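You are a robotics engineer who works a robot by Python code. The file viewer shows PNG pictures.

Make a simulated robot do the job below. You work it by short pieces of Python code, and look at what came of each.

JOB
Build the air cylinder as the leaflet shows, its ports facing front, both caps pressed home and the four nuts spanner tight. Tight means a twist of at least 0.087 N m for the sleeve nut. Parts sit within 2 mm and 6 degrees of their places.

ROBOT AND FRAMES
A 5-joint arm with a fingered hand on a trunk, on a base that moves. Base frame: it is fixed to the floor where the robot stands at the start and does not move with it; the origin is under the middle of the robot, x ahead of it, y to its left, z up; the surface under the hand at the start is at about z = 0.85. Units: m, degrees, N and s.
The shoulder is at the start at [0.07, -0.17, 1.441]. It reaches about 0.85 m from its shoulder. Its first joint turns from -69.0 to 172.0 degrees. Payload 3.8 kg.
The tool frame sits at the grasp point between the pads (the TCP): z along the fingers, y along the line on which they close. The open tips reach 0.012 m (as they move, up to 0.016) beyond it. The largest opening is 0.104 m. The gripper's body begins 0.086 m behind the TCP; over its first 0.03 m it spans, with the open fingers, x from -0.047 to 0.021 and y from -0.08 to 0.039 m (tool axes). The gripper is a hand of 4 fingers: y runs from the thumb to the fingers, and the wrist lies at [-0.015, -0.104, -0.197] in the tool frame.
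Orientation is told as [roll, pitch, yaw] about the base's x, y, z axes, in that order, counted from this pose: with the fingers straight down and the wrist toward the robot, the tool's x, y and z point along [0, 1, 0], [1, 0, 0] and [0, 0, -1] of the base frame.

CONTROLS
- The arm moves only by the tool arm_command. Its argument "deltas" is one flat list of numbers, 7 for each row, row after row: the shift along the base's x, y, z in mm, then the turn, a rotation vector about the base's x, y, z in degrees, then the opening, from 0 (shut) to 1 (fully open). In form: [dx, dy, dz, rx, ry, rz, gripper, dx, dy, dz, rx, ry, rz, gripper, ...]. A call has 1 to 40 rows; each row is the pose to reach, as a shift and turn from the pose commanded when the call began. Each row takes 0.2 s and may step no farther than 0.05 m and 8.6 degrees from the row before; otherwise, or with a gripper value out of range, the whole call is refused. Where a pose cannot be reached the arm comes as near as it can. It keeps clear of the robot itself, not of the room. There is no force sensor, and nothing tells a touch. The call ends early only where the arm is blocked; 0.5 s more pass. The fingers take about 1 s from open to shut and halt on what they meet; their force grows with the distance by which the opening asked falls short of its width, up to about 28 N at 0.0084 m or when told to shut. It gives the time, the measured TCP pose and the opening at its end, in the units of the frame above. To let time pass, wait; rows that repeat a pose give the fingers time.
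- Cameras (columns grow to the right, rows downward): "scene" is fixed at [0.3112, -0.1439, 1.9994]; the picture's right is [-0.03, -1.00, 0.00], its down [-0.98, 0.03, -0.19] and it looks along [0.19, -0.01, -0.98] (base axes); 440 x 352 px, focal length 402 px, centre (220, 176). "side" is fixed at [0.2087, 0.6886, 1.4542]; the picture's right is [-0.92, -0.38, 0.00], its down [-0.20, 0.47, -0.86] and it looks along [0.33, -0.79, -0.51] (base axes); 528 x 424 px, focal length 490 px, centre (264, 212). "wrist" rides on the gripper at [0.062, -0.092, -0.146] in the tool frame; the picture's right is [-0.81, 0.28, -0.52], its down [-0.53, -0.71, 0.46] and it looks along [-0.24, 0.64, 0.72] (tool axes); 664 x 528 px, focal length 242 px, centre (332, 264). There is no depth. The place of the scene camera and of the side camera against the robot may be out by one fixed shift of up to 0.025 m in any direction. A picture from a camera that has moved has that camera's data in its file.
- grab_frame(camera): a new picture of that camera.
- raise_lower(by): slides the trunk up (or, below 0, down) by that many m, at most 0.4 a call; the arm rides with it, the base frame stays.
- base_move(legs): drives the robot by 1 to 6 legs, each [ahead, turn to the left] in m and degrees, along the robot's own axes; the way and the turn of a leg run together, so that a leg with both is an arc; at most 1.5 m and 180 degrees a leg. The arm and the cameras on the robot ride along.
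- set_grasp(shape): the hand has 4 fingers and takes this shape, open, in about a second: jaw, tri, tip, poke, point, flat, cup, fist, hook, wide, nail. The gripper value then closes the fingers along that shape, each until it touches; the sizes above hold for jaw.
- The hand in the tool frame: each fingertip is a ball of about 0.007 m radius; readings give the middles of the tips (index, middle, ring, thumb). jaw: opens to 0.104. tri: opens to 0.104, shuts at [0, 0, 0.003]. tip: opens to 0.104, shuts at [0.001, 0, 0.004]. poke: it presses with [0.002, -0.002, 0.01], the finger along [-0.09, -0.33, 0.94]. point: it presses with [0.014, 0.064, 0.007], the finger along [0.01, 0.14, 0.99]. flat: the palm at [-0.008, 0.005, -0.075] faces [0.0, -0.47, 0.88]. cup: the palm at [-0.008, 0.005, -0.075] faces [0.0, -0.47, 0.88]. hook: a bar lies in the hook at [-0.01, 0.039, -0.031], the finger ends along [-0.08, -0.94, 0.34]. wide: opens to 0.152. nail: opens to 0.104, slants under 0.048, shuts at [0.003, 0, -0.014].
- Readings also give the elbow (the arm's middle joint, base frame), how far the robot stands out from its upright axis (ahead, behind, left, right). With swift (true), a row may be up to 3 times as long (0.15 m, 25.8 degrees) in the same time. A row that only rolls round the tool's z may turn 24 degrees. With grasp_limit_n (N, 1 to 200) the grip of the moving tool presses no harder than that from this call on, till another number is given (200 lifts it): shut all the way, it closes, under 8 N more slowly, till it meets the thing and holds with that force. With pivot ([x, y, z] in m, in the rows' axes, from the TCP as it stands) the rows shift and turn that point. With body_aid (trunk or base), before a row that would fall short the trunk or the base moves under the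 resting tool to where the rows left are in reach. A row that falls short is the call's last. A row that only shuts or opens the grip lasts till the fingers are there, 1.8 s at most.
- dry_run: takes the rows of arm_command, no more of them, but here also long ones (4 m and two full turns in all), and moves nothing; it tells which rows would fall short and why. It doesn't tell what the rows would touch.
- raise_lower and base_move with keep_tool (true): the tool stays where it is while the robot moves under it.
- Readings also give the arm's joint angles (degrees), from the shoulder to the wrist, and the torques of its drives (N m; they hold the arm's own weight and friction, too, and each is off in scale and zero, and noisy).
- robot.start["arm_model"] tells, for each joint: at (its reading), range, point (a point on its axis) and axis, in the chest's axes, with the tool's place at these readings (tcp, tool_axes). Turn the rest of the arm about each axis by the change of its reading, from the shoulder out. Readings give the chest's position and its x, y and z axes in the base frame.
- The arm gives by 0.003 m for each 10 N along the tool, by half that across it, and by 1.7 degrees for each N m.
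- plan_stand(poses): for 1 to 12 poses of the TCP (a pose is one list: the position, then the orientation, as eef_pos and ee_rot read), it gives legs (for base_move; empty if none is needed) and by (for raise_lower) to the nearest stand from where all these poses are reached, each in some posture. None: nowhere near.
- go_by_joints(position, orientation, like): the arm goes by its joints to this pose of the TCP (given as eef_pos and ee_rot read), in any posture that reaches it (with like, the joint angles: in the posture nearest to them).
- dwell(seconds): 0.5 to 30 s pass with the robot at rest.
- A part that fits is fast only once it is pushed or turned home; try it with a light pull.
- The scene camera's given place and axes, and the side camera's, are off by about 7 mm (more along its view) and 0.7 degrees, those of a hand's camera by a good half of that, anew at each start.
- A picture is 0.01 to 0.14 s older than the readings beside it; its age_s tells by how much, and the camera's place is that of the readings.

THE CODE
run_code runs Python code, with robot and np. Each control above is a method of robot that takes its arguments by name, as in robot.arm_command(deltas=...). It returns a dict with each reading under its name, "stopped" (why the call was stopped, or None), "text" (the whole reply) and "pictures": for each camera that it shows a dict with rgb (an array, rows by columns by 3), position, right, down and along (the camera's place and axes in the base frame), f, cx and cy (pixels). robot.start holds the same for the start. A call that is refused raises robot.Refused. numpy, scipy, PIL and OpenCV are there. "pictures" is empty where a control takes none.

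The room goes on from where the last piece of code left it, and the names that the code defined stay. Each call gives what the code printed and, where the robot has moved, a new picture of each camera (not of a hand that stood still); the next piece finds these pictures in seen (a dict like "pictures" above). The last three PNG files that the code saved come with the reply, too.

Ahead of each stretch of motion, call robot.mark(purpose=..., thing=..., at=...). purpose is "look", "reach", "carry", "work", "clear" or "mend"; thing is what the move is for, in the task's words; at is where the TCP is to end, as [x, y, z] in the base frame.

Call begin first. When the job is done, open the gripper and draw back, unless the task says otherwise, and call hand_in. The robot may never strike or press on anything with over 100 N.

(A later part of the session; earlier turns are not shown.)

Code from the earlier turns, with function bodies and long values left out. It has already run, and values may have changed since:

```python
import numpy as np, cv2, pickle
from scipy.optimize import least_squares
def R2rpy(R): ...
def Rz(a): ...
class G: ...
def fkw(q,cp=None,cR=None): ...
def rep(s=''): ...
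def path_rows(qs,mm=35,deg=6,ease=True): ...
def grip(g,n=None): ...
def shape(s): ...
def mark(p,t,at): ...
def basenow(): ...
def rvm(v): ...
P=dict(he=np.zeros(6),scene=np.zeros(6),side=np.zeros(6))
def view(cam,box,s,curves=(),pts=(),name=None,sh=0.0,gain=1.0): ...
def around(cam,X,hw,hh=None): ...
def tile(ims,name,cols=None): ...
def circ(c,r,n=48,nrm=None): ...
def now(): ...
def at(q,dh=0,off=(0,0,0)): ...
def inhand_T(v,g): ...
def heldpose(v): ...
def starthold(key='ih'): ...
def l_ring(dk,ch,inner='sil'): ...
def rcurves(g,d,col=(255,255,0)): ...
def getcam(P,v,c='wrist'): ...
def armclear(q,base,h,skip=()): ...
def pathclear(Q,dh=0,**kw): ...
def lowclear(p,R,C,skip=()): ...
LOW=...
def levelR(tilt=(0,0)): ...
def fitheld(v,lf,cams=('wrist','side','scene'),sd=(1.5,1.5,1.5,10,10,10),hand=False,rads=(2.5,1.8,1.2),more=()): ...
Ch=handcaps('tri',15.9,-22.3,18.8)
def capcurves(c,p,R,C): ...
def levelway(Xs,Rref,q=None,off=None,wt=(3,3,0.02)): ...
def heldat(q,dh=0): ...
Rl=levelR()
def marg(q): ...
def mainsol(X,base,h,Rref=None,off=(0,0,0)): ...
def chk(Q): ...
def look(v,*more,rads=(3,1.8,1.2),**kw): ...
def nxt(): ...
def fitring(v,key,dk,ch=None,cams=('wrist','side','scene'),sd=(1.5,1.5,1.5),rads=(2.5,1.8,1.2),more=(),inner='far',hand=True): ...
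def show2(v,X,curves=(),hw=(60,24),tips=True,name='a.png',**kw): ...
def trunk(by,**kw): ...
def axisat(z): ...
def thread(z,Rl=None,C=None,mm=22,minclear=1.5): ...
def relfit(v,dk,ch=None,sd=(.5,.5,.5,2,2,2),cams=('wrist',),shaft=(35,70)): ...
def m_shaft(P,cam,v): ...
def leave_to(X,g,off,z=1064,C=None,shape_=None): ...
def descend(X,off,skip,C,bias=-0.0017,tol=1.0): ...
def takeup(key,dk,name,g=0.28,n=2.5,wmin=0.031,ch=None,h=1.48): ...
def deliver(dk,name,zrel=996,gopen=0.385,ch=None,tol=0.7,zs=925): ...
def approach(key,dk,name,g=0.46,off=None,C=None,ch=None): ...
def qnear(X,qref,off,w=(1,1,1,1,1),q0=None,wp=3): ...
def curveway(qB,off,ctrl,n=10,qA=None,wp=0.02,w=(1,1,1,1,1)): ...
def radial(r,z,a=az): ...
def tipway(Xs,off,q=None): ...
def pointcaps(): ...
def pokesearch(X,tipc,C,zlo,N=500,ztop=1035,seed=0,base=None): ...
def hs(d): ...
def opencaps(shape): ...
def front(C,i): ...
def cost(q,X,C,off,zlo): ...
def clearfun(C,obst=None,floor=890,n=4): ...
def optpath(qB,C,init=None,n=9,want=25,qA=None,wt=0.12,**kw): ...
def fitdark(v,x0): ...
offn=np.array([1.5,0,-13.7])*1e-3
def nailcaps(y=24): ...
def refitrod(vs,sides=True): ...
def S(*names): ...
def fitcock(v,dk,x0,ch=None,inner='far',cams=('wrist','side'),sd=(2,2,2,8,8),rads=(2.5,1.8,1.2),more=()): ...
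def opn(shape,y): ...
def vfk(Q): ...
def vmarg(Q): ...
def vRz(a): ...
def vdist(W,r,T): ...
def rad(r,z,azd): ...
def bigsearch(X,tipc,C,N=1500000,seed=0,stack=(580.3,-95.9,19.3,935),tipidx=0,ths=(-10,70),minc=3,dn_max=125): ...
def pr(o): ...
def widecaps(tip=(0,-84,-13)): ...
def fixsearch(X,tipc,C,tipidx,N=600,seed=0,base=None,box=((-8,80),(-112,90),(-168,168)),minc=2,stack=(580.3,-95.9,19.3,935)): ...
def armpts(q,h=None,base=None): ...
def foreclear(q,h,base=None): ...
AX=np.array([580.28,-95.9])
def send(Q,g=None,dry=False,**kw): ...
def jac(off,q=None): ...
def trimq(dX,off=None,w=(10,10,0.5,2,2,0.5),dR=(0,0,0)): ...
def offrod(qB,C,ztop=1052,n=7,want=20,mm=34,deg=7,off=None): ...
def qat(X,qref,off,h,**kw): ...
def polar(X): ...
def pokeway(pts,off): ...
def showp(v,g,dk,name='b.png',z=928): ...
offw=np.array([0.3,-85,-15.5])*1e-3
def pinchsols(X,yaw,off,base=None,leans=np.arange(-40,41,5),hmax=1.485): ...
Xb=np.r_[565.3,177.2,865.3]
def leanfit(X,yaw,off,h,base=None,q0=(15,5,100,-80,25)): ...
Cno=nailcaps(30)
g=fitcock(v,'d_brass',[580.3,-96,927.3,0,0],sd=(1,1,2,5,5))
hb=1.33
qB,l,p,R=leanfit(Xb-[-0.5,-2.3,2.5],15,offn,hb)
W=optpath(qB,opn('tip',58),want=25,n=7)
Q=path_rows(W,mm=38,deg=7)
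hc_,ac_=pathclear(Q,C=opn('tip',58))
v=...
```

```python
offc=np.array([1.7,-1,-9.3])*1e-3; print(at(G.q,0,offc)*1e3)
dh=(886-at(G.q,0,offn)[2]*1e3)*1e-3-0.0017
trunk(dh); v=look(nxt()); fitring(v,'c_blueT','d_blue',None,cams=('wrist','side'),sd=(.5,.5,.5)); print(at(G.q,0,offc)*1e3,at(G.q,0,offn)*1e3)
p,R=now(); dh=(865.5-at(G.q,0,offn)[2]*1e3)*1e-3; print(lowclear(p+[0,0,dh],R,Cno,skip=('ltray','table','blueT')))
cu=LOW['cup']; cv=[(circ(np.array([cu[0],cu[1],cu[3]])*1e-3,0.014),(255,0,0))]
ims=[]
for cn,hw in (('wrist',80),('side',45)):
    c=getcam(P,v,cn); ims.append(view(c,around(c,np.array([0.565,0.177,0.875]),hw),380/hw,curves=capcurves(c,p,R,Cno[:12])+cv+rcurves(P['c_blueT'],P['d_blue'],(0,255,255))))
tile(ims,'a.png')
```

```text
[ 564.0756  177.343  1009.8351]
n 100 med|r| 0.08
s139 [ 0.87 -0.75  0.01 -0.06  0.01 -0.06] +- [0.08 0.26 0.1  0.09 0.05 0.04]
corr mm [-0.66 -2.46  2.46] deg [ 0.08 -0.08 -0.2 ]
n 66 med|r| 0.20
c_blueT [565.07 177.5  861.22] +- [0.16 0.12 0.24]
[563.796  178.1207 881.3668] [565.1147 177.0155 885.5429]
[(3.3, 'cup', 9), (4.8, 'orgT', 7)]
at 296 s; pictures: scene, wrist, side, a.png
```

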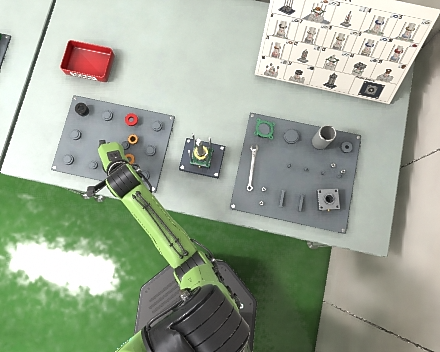

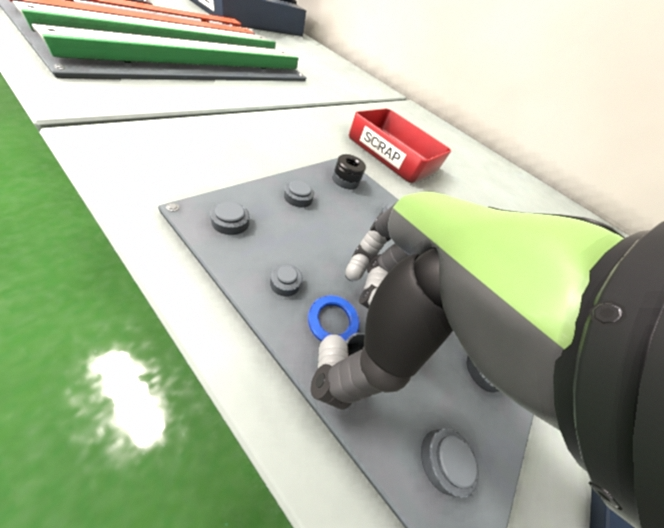

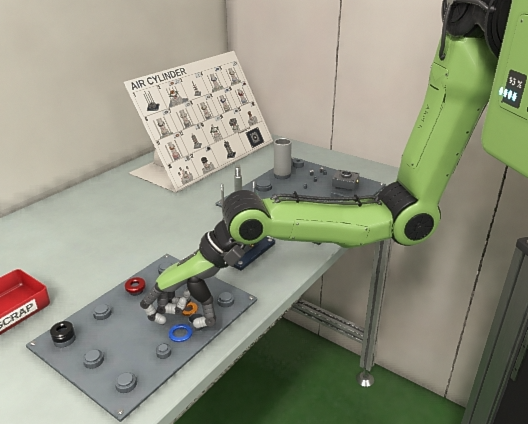

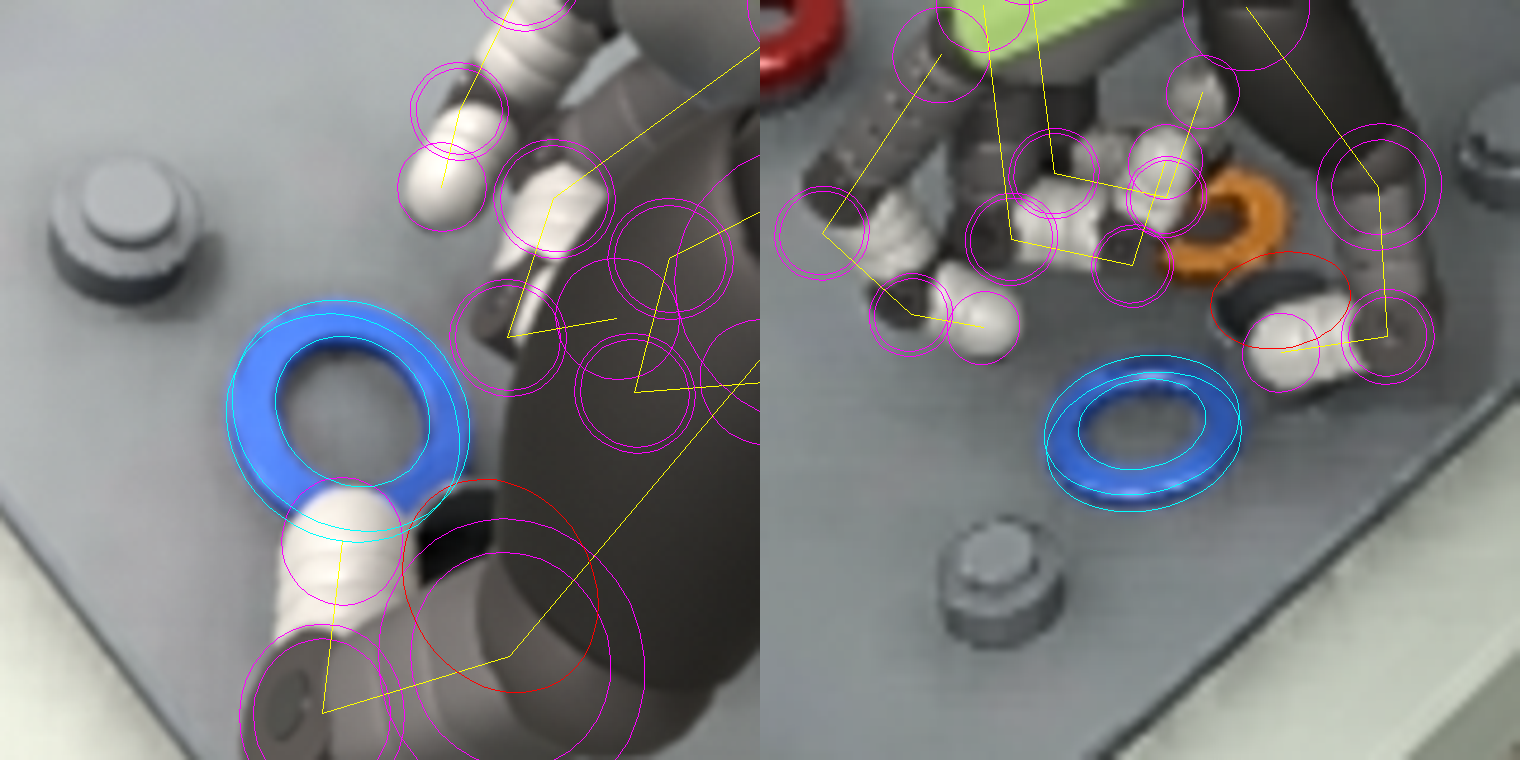

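```python
trunk((865.3-at(G.q,0,offn)[2]*1e3)*1e-3); grip(0.0,5); v=look(nxt()); print(G.tips*1e3,G.w,at(G.q,0,offn)*1e3)
P['t5']=np.r_[P['c_blueT'],0,0]; fitring(v,'t5','d_blue',None,cams=('wrist','side'),sd=(1.5,1.5,1,5,5),hand=False)
G.ho,G.hR=inhand_T(v,np.r_[P['t5'][:3],0,P['t5'][3:]]); starthold(); print(G.ho*1e3)
show2(v,P['t5'],rcurves(P['t5'],P['d_blue'],(0,255,255)),tips=False,name='b.png')
```

```text
n 104 med|r| 0.06
s140 [ 0.54 -0.25 -0.49 -0.08  0.02 -0.11] +- [0.06 0.13 0.08 0.05 0.05 0.04]
corr mm [-0.82 -2.55  2.81] deg [ 0.07 -0.13 -0.18]
[[  1.8  24.3 -15. ]
 [ -9.6  -3.6 -47.3]
 [-24.6  -7.6 -55.3]
 [  2.3 -26.  -14.6]] 0.0354 [564.9567 176.9318 865.6498]
n 67 med|r| 0.35
t5 [564.72 177.43 861.32   2.71   4.6 ] +- [0.22 0.11 0.31 0.98 0.77]
[ 0.8254 -0.1105 -9.3946]
at 297 s; pictures: scene, wrist, side, b.png
```

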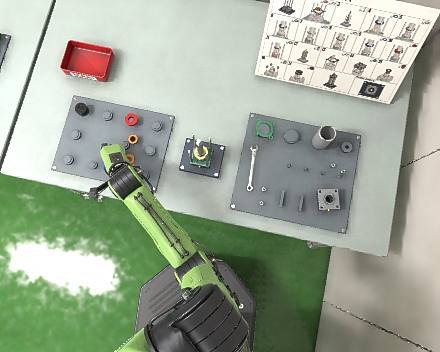

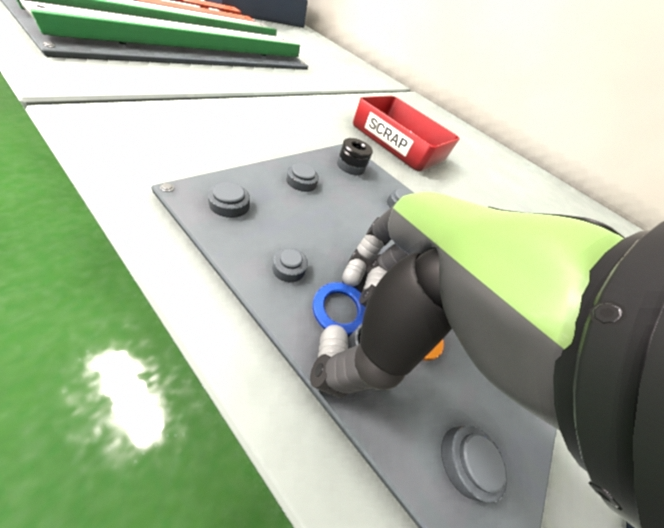

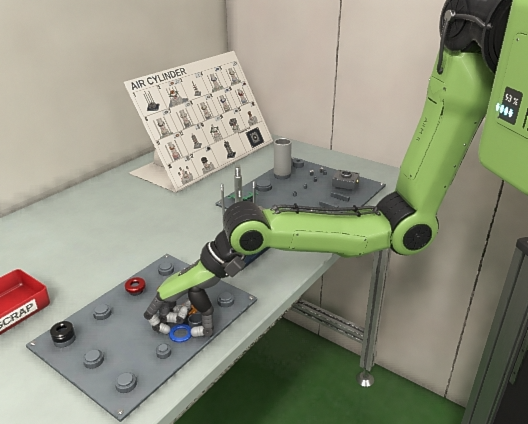

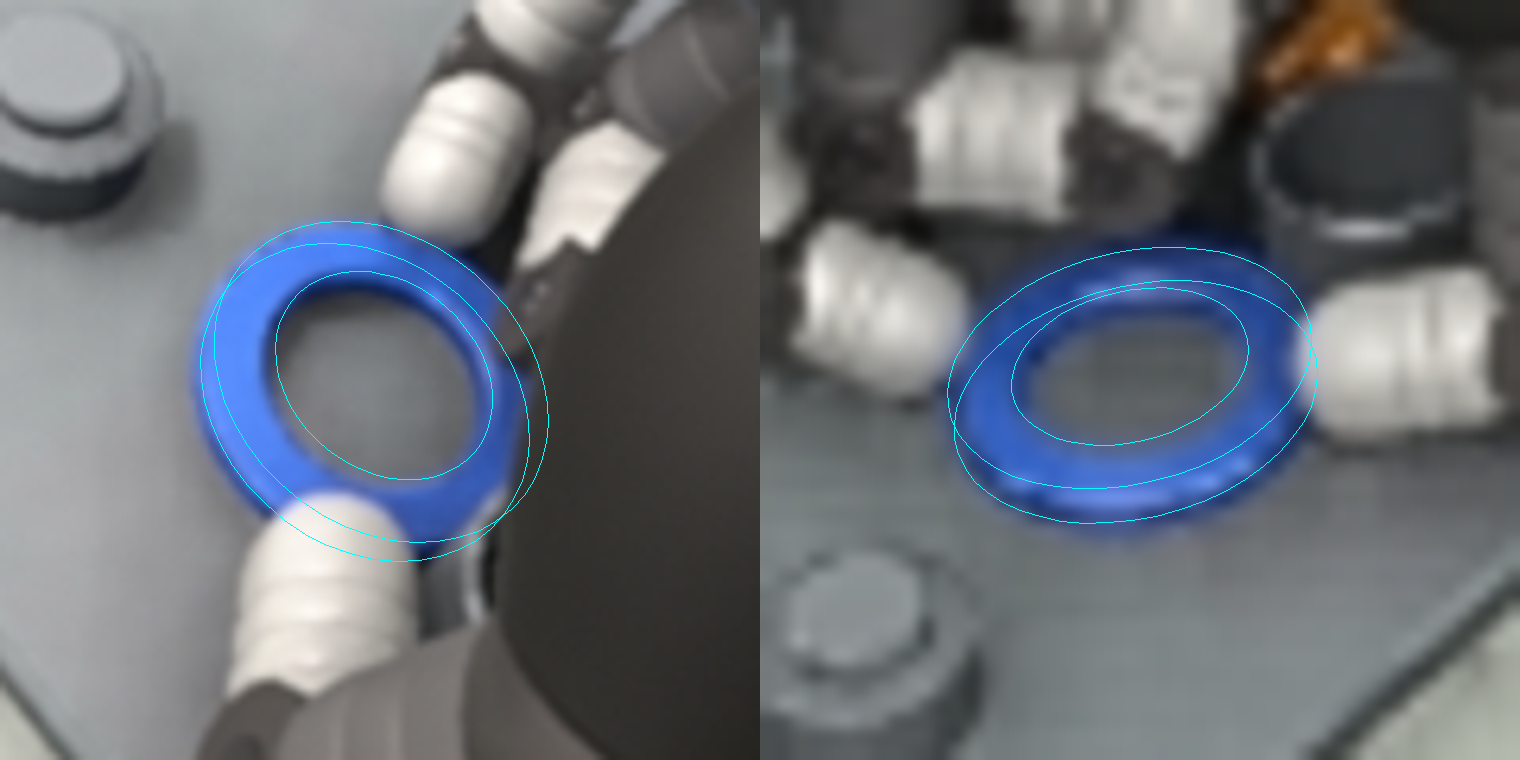

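```python
mark('carry','blue ring',[0.58,-0.096,1.02]); trunk(0.025); G.left.discard('blueT'); G.skip=()
v=look(nxt()); print(G.tips*1e3,G.w)
G.ho,G.hR=inhand_T('s140',np.r_[564,178.5,861.3,0,0,0]); starthold()
fitheld(v,l_ring('d_blue',None,'far'),cams=('wrist','side'),sd=(1.5,1.5,1.5,6,6,6)); G.vup=v
hp=heldpose(v); show2(v,hp,rcurves(hp,P['d_blue'],(0,255,255)),tips=False)
```

```text
n 101 med|r| 0.09
s141 [ 0.52 -0.3   0.09 -0.02 -0.02 -0.03] +- [0.07 0.2  0.1  0.07 0.06 0.04]
corr mm [-1.32 -2.52  1.72] deg [ 0.08 -0.04 -0.16]
[[  1.8  22.3 -13.5]
 [ -8.9  -4.4 -53.8]
 [-25.   -6.2 -61. ]
 [  2.3 -26.  -14.6]] 0.0331
n 61 med|r| 0.25
ih [  2.4   -1.94 -10.15  -1.1    5.39   2.85] +- [0.19 0.22 0.31 1.16 1.06 1.81] pose [562.1 178.2 886.4  -3.    5.3   1.1]
at 298 s; pictures: scene, wrist, side, a.png
```

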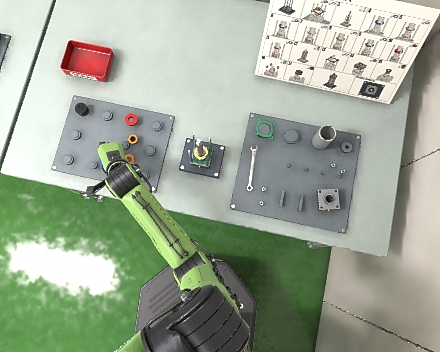

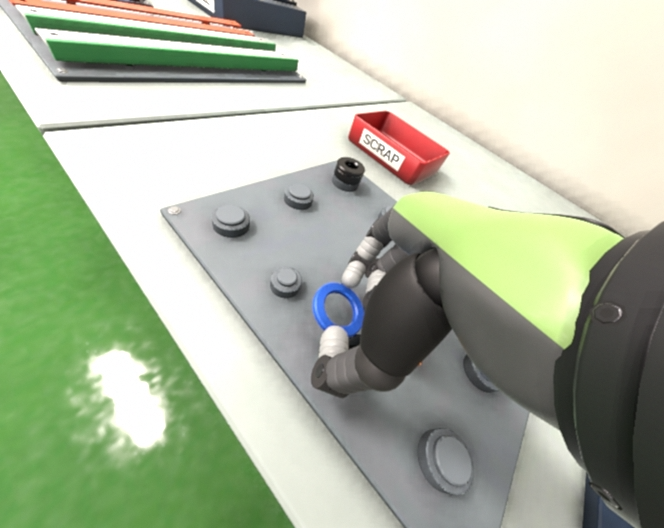

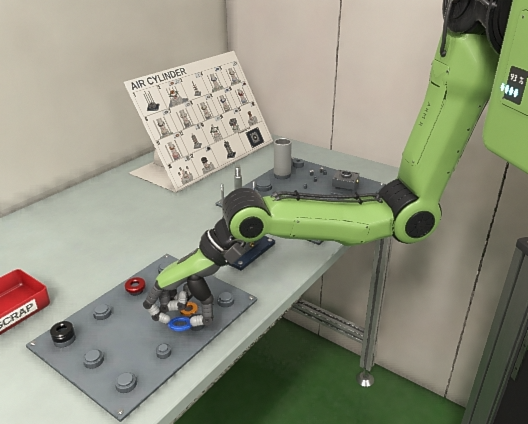

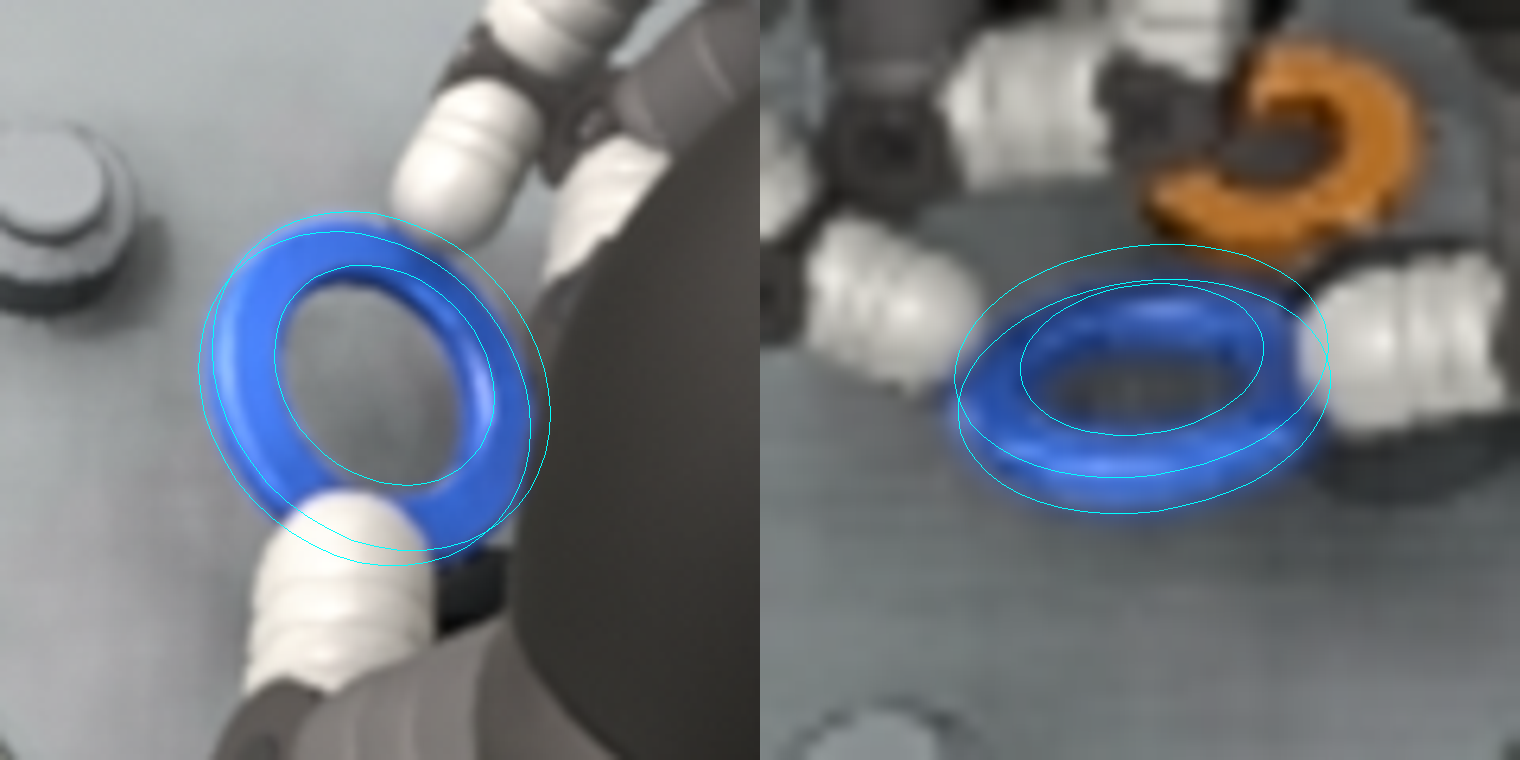

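```python
G.ho=np.array([1.8,-1.5,-9.5])*1e-3; G.hR=np.diag([1.,-1,-1]); starthold()
fitheld(v,l_ring('d_blue',None,'far'),cams=('wrist','side'),sd=(1.5,1.5,1.5,6,6,6))
trunk(1.48-G.hc); v=look(nxt()); print(G.tips*1e3,G.w)
fitheld(v,l_ring('d_blue',None,'far'),cams=('wrist','side'),sd=(1.,1.,1.,4,4,4)); G.vup=v
hp=heldpose(v); show2(v,hp,rcurves(hp,P['d_blue'],(0,255,255)),tips=False); print(G.hR[:,2])
```

```text
n 79 med|r| 0.27
ih [ 1.89 -1.67 -7.97  1.12 -1.06  0.38] +- [0.16 0.19 0.25 0.7  0.64 5.88] pose [562.4 178.4 884.2 104.6  14.2   4.9]
n 166 med|r| 0.08
s142 [ 0.5  -0.16 -0.93 -0.03 -0.08 -0.07] +- [0.18 0.24 0.16 0.06 0.07 0.03]
corr mm [-1.21 -3.04  0.9 ] deg [ 0.11 -0.1  -0.15]
[[  1.8  22.3 -13.5]
 [ -8.9  -4.4 -53.8]
 [-25.   -6.2 -61. ]
 [  2.3 -26.  -14.6]] 0.0331
n 80 med|r| 0.29
ih [ 1.23 -1.58 -7.51  1.39 -1.46  0.28] +- [0.14 0.17 0.21 0.58 0.56 4.  ] pose [ 562.7  177.4 1007.7  104.8   13.8    5. ]
[ 0.0254  0.0244 -0.9994]
at 300 s; pictures: scene, wrist, side, a.png
```

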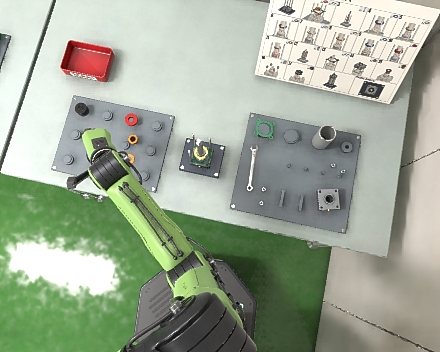

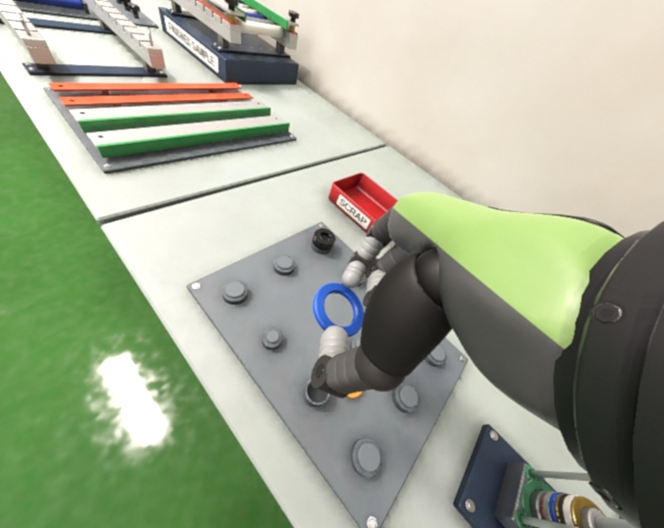

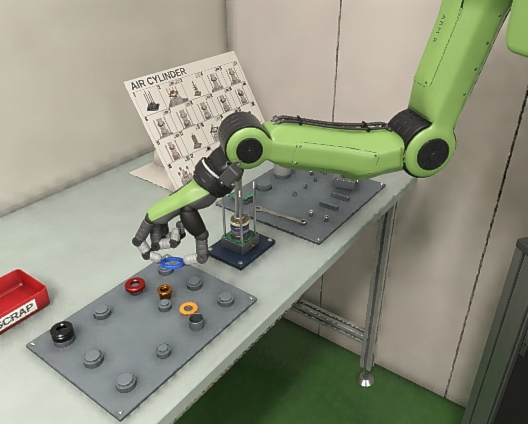

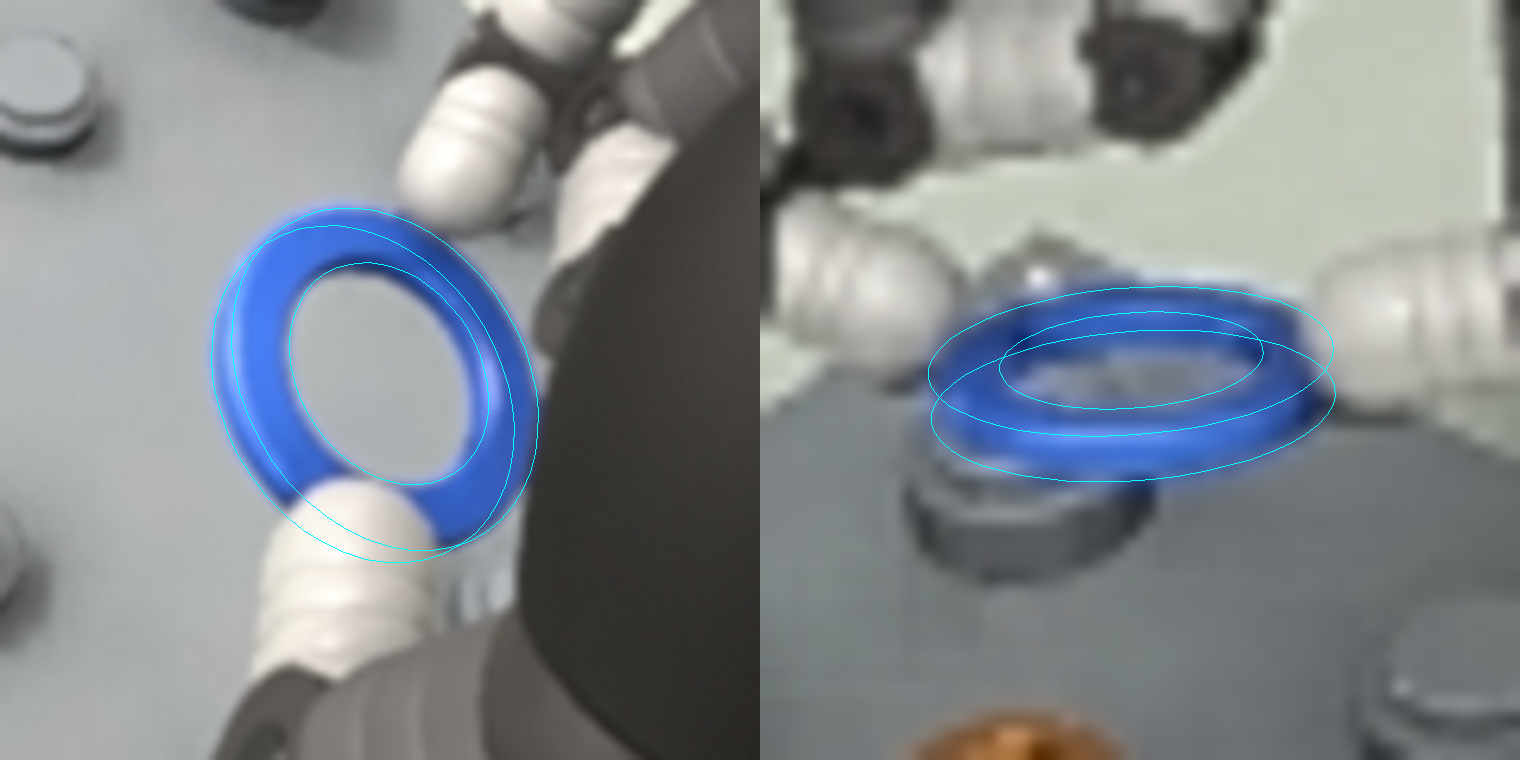

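```python
Cnl=nailcaps(24); G.dp=np.array([-0.8,-1.5,1.5])*1e-3; G.dR=rvm(np.array([0.06,-0.2,-0.1]))
A=at(G.q,0,G.ho)*1e3; B=axisat(1058); qE=mainsol(B-G.dp*1e3,basenow(),1.48,Rref=G.hR.T,off=G.ho); print(qE)
qE=levelway([B],G.dR@fkw(qE[1])[1],q=qE[1])[0]; Rl=G.dR@fkw(qE)[1]; print(R2rpy(Rl),Rl@G.hR[:,2],heldat(qE))
Ch=Cnl+[(G.ho*1e3+[-17,0,0],G.ho*1e3+[17,0,0],4)]
W=optpath(qE,Ch,want=18,n=7); Q=path_rows(W,mm=32,deg=6); hc_,ac_=pathclear(Q,C=Ch); print(np.array([heldat(q) for q in Q]).round(0))
if hc_>5 and ac_>10 and chk(Q):
    send(Q); v=look(nxt(),m_shaft); fitheld(v,l_ring('d_blue',None,'far'),cams=('wrist','side'),sd=(.7,.7,.7,3,3,3),more=[(G.vup,'wrist'),(G.vup,'side')]); hp=heldpose(v)
    refitrod([v]); print(hp[:2]-axisat(hp[2])[:2])
    show2(v,hp-[0,0,15,0,0,0],rcurves(hp,P['d_blue'],(0,255,255))+[(circ(axisat(1046.3)*1e-3,0.0058),(255,0,0))],tips=False,hw=(70,30),name='b.png')
```

```text
None
Traceback (most recent call last):
  File "code215", line 3, in <module>
    qE=levelway([B],G.dR@fkw(qE[1])[1],q=qE[1])[0]; Rl=G.dR@fkw(qE)[1]; print(R2rpy(Rl),Rl@G.hR[:,2],heldat(qE))
                             ~~^^^
TypeError: 'NoneType' object is not subscriptable
at 300 s; pictures: none, as the robot has not moved
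```

```python
def heldref():
    R=levelR(); return Rz(-R2rpy(R)[2])@R
qE=mainsol(B-G.dp*1e3,basenow(),1.48,Rref=heldref(),off=G.ho); print(qE)
qE=levelway([B],Rz(qE[0])@heldref(),q=qE[1])[0]; Rl=G.dR@fkw(qE)[1]; print(R2rpy(Rl),Rl@G.hR[:,2],heldat(qE))
Ch=Cnl+[(G.ho*1e3+[-17,0,0],G.ho*1e3+[17,0,0],4)]
W=optpath(qE,Ch,want=18,n=7); Q=path_rows(W,mm=32,deg=6); hc_,ac_=pathclear(Q,C=Ch); print(np.array([heldat(q) for q in Q]).round(0))
if hc_>5 and ac_>10 and chk(Q):
    send(Q); v=look(nxt(),m_shaft); fitheld(v,l_ring('d_blue',None,'far'),cams=('wrist','side'),sd=(.7,.7,.7,3,3,3),more=[(G.vup,'wrist'),(G.vup,'side')]); hp=heldpose(v)
    refitrod([v]); print(hp[:2]-axisat(hp[2])[:2])
    show2(v,hp-[0,0,15,0,0,0],rcurves(hp,P['d_blue'],(0,255,255))+[(circ(axisat(1046.3)*1e-3,0.0058),(255,0,0))],tips=False,hw=(70,30),name='b.png')
```

```text
(np.float64(-20.310105797377634), array([-10.7179,  35.969 , 118.6659, -89.1154,  70.5797]))
[  1.458   -1.3954 -20.7183] [ 0. -0.  1.] [ 580.0174  -95.8329 1057.9969    0.      -20.7183]
hand (7.4, 5, 18) low 1004.0 arm (102, 'wrist', 'cage')
[[ 565.  167. 1013.   14.   13.]
 [ 569.  143. 1022.   14.   10.]
 [ 574.  114. 1033.   13.    7.]
 [ 577.   85. 1045.   12.    4.]
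 [ 581.   56. 1056.   10.    0.]
 [ 583.   27. 1067.    9.   -3.]
 [ 585.   -2. 1077.    7.   -6.]
 [ 587.  -33. 1082.    5.  -10.]
 [ 585.  -63. 1079.    3.  -15.]
 [ 582.  -86. 1065.    1.  -19.]
 [ 580.  -96. 1058.    0.  -21.]]
n 303 med|r| 0.13
s143 [-0.13  0.1  -0.36 -0.03  0.03 -0.01] +- [0.15 0.13 0.12 0.03 0.05 0.03]
corr mm [-1.17 -1.74  1.59] deg [ 0.15 -0.11 -0.1 ]
n 159 med|r| 0.30
ih [ 1.27 -1.71 -7.6   1.1  -0.53  0.74] +- [0.11 0.13 0.17 0.42 0.42 2.99] pose [ 579.6  -96.  1058.2   68.6    0.9   -0.5]
n 72 med|r| 0.23
rod [580.35 -95.92 907.27  -0.03  -0.12] at 1040 [ 580.08  -95.84 1040.  ] at 933 [580.3 -95.9 933. ]
[-0.4856 -0.1634]
at 303 s; pictures: scene, wrist, side, b.png
```

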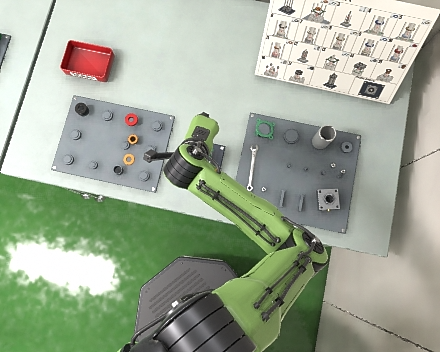

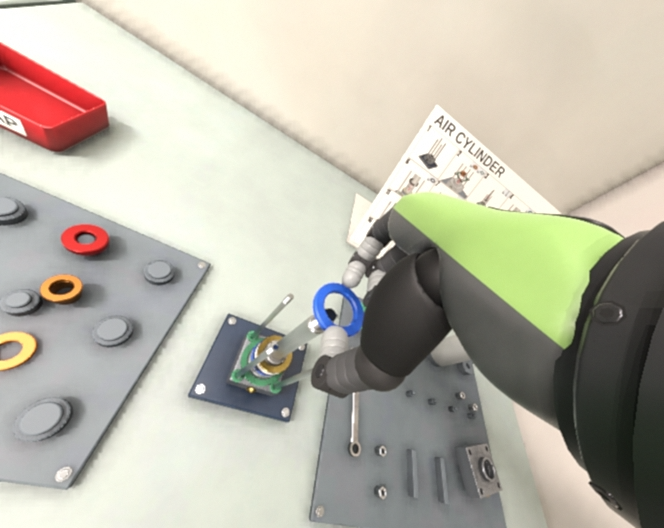

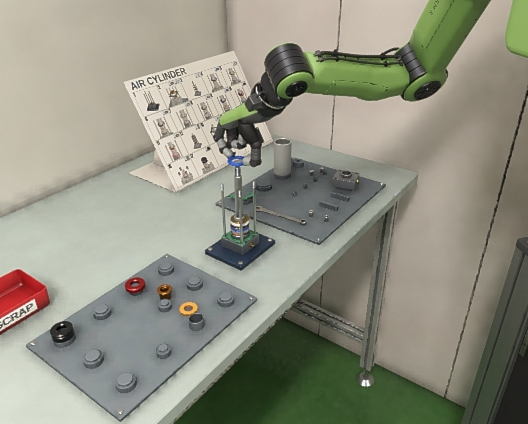

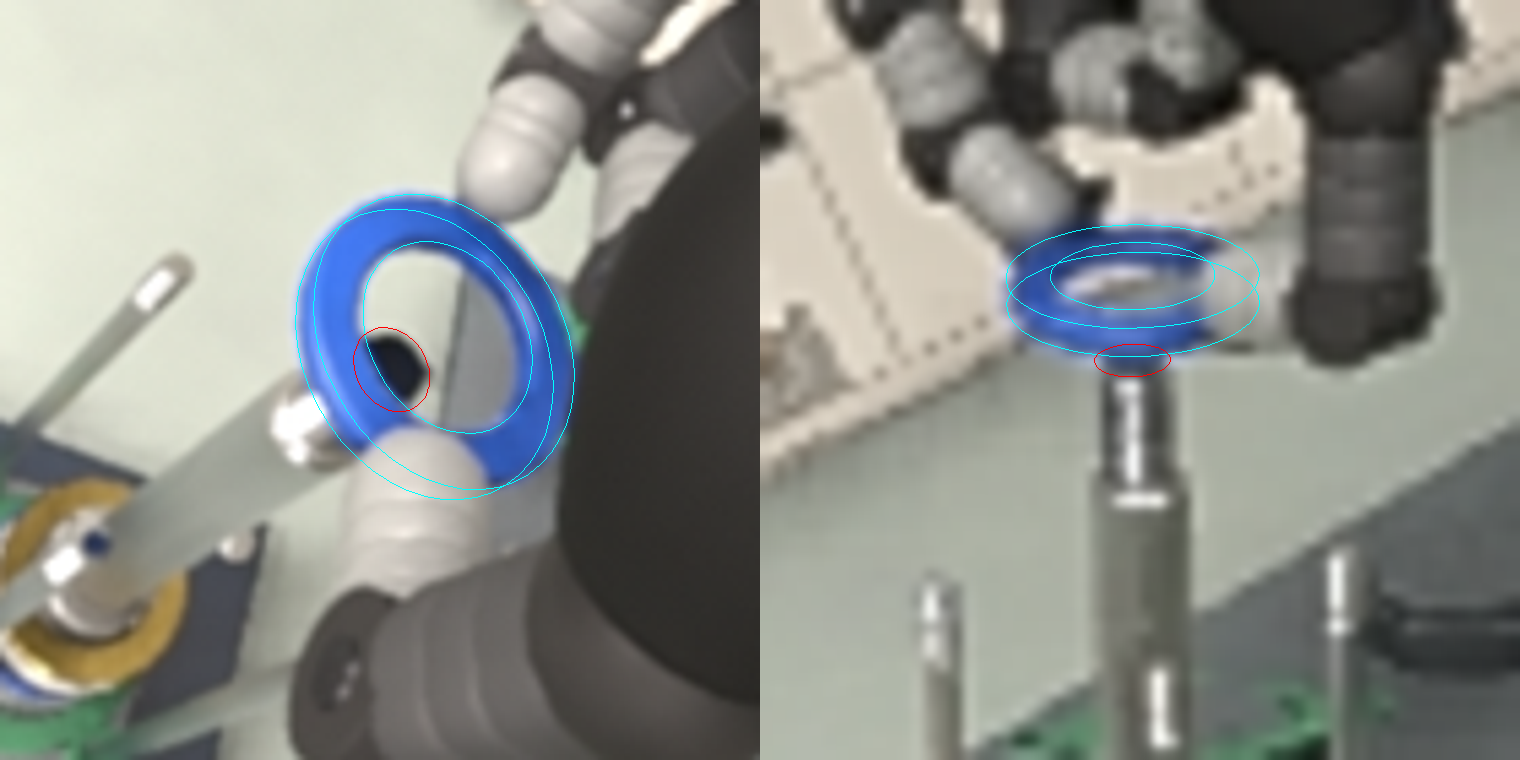

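```python
trunk((1037-hp[2])*1e-3-0.0012); v=look(nxt(),m_shaft); hp,d=relfit(v,'d_blue',None,sd=(.2,.2,.25,1,1,1)); print(hp[:2]-AX)
show2(v,hp,rcurves(hp,P['d_blue'],(0,255,255))+[(circ(axisat(1046.3)*1e-3,0.0058),(255,0,0))],tips=False,hw=(70,30),name='b.png')
```

```text
n 274 med|r| 0.15
s144 [ 0.68 -0.17 -0.13 -0.03  0.02  0.04] +- [0.14 0.12 0.11 0.03 0.05 0.03]
corr mm [-0.84 -2.4   1.67] deg [ 0.06 -0.15 -0.07]
n 39 med|r| 0.28
ih [ 1.27 -1.69 -7.57  1.15 -0.36  0.75] +- [0.11 0.13 0.18 0.55 0.61 1.  ] pose [ 579.9  -96.6 1035.9   68.6    0.9   -0.6]
off axis [-0.21 -0.8 ]
[-0.4031 -0.7393]
at 304 s; pictures: scene, wrist, side, b.png
```

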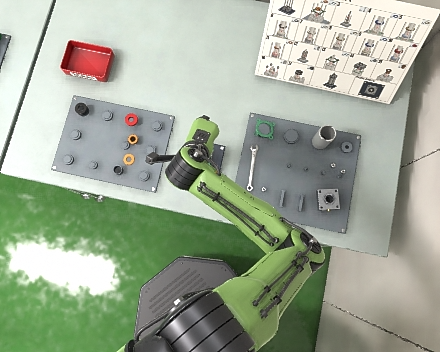

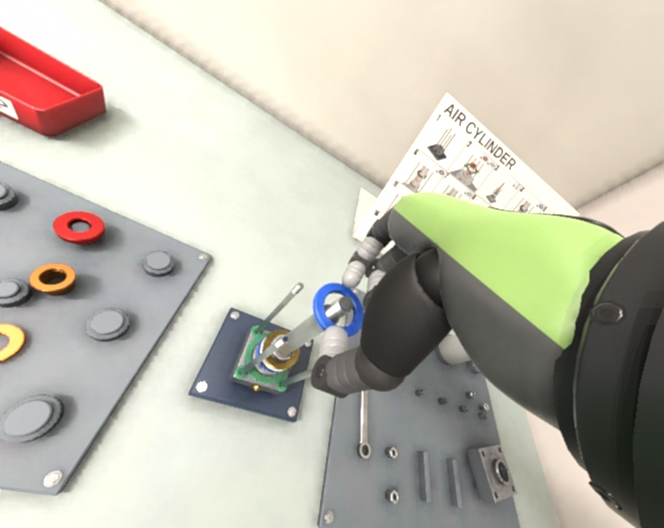

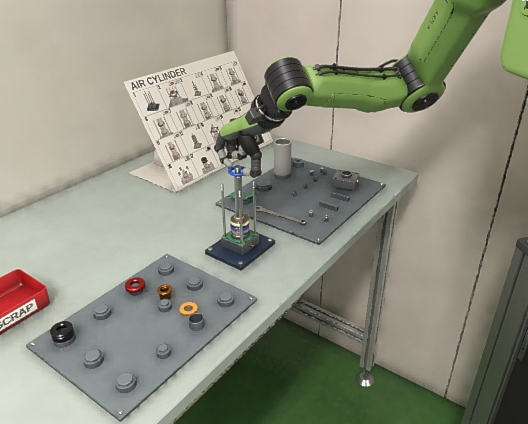

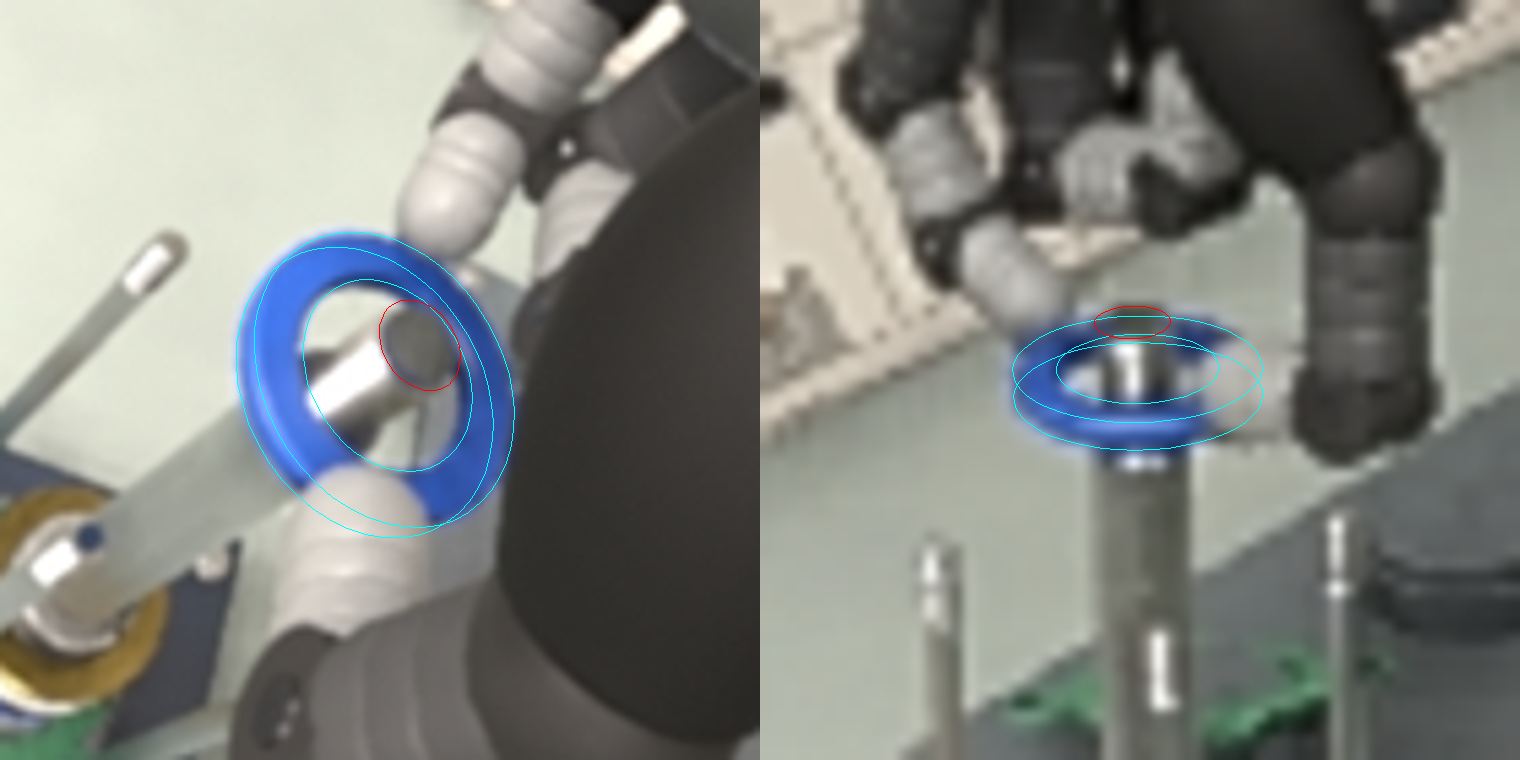

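```python
print(G.lag); q=trimq([-0.2,0.9,0]); send([q],grasp_limit_n=2)
v=look(nxt(),m_shaft); hp,d=relfit(v,'d_blue',None,sd=(.2,.2,.25,1,1,1)); e=hp[:2]-AX; print(e)
if np.linalg.norm(e-[-0.5,0.15])<0.55:
    mark('clear','blue ring',now()[0]); grip(0.42); v=look(nxt(),m_shaft); show2(v,axisat(928),rcurves(axisat(931),P['d_blue'],(255,0,255)),tips=False,hw=(45,22),name='b.png'); show2(v,axisat(928),(),tips=False,hw=(45,22),sh=0.5)
```

```text
[-0.1  0.1 -0.1 -0.1  0.1]
trim dq [-0.19 -0.    0.    0.    3.  ] gives [ 0.1   0.49 -0.51  1.64 -0.45 -2.36]
n 276 med|r| 0.19
s145 [-0.21 -0.6  -0.53  0.   -0.01 -0.01] +- [0.15 0.13 0.11 0.03 0.05 0.02]
corr mm [-1.74 -1.85  1.93] deg [ 0.21 -0.04 -0.33]
n 39 med|r| 0.23
ih [ 1.26 -1.65 -7.57  1.23 -0.25  0.75] +- [0.11 0.13 0.18 0.54 0.61 1.  ] pose [ 579.1  -95.7 1035.6   66.     2.8   -1. ]
off axis [-0.94  0.18]
[-1.1365  0.2385]
at 305 s; pictures: scene, wrist, side
```

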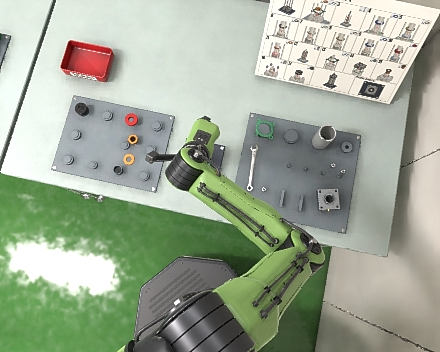

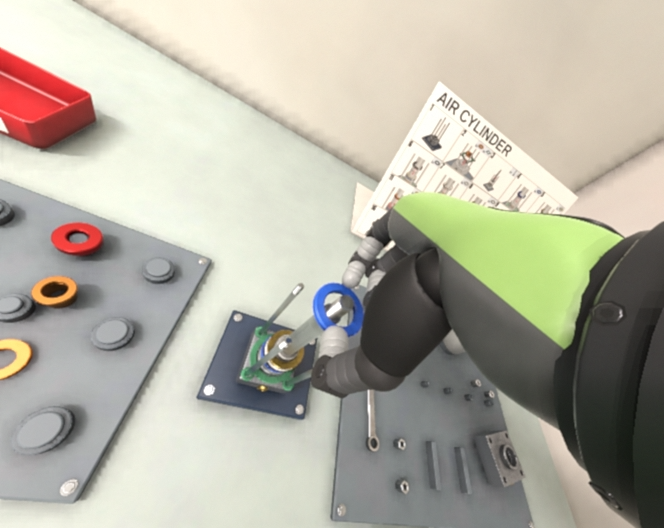

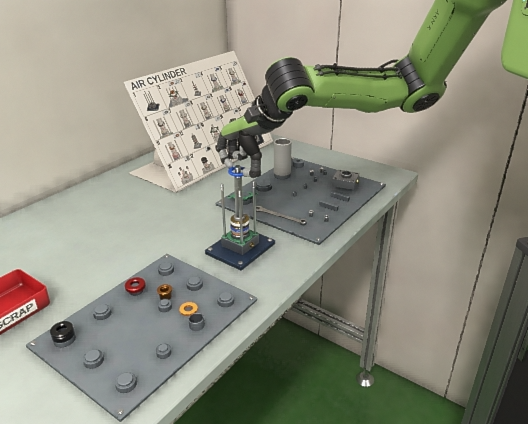

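```python
mark('clear','blue ring',now()[0]); grip(0.42); v=look(nxt(),m_shaft); show2(v,axisat(928),rcurves(axisat(931),P['d_blue'],(255,0,255)),tips=False,hw=(45,22),name='b.png'); show2(v,axisat(928),(),tips=False,hw=(45,22),sh=0.5)
```

```text
n 284 med|r| 0.18
s146 [ 0.75 -1.   -0.13 -0.05 -0.04  0.02] +- [0.14 0.13 0.11 0.03 0.05 0.03]
corr mm [-1.5  -2.24  1.64] deg [ 0.07 -0.14 -0.07]
at 306 s; pictures: scene, wrist, side, b.png, a.png
```

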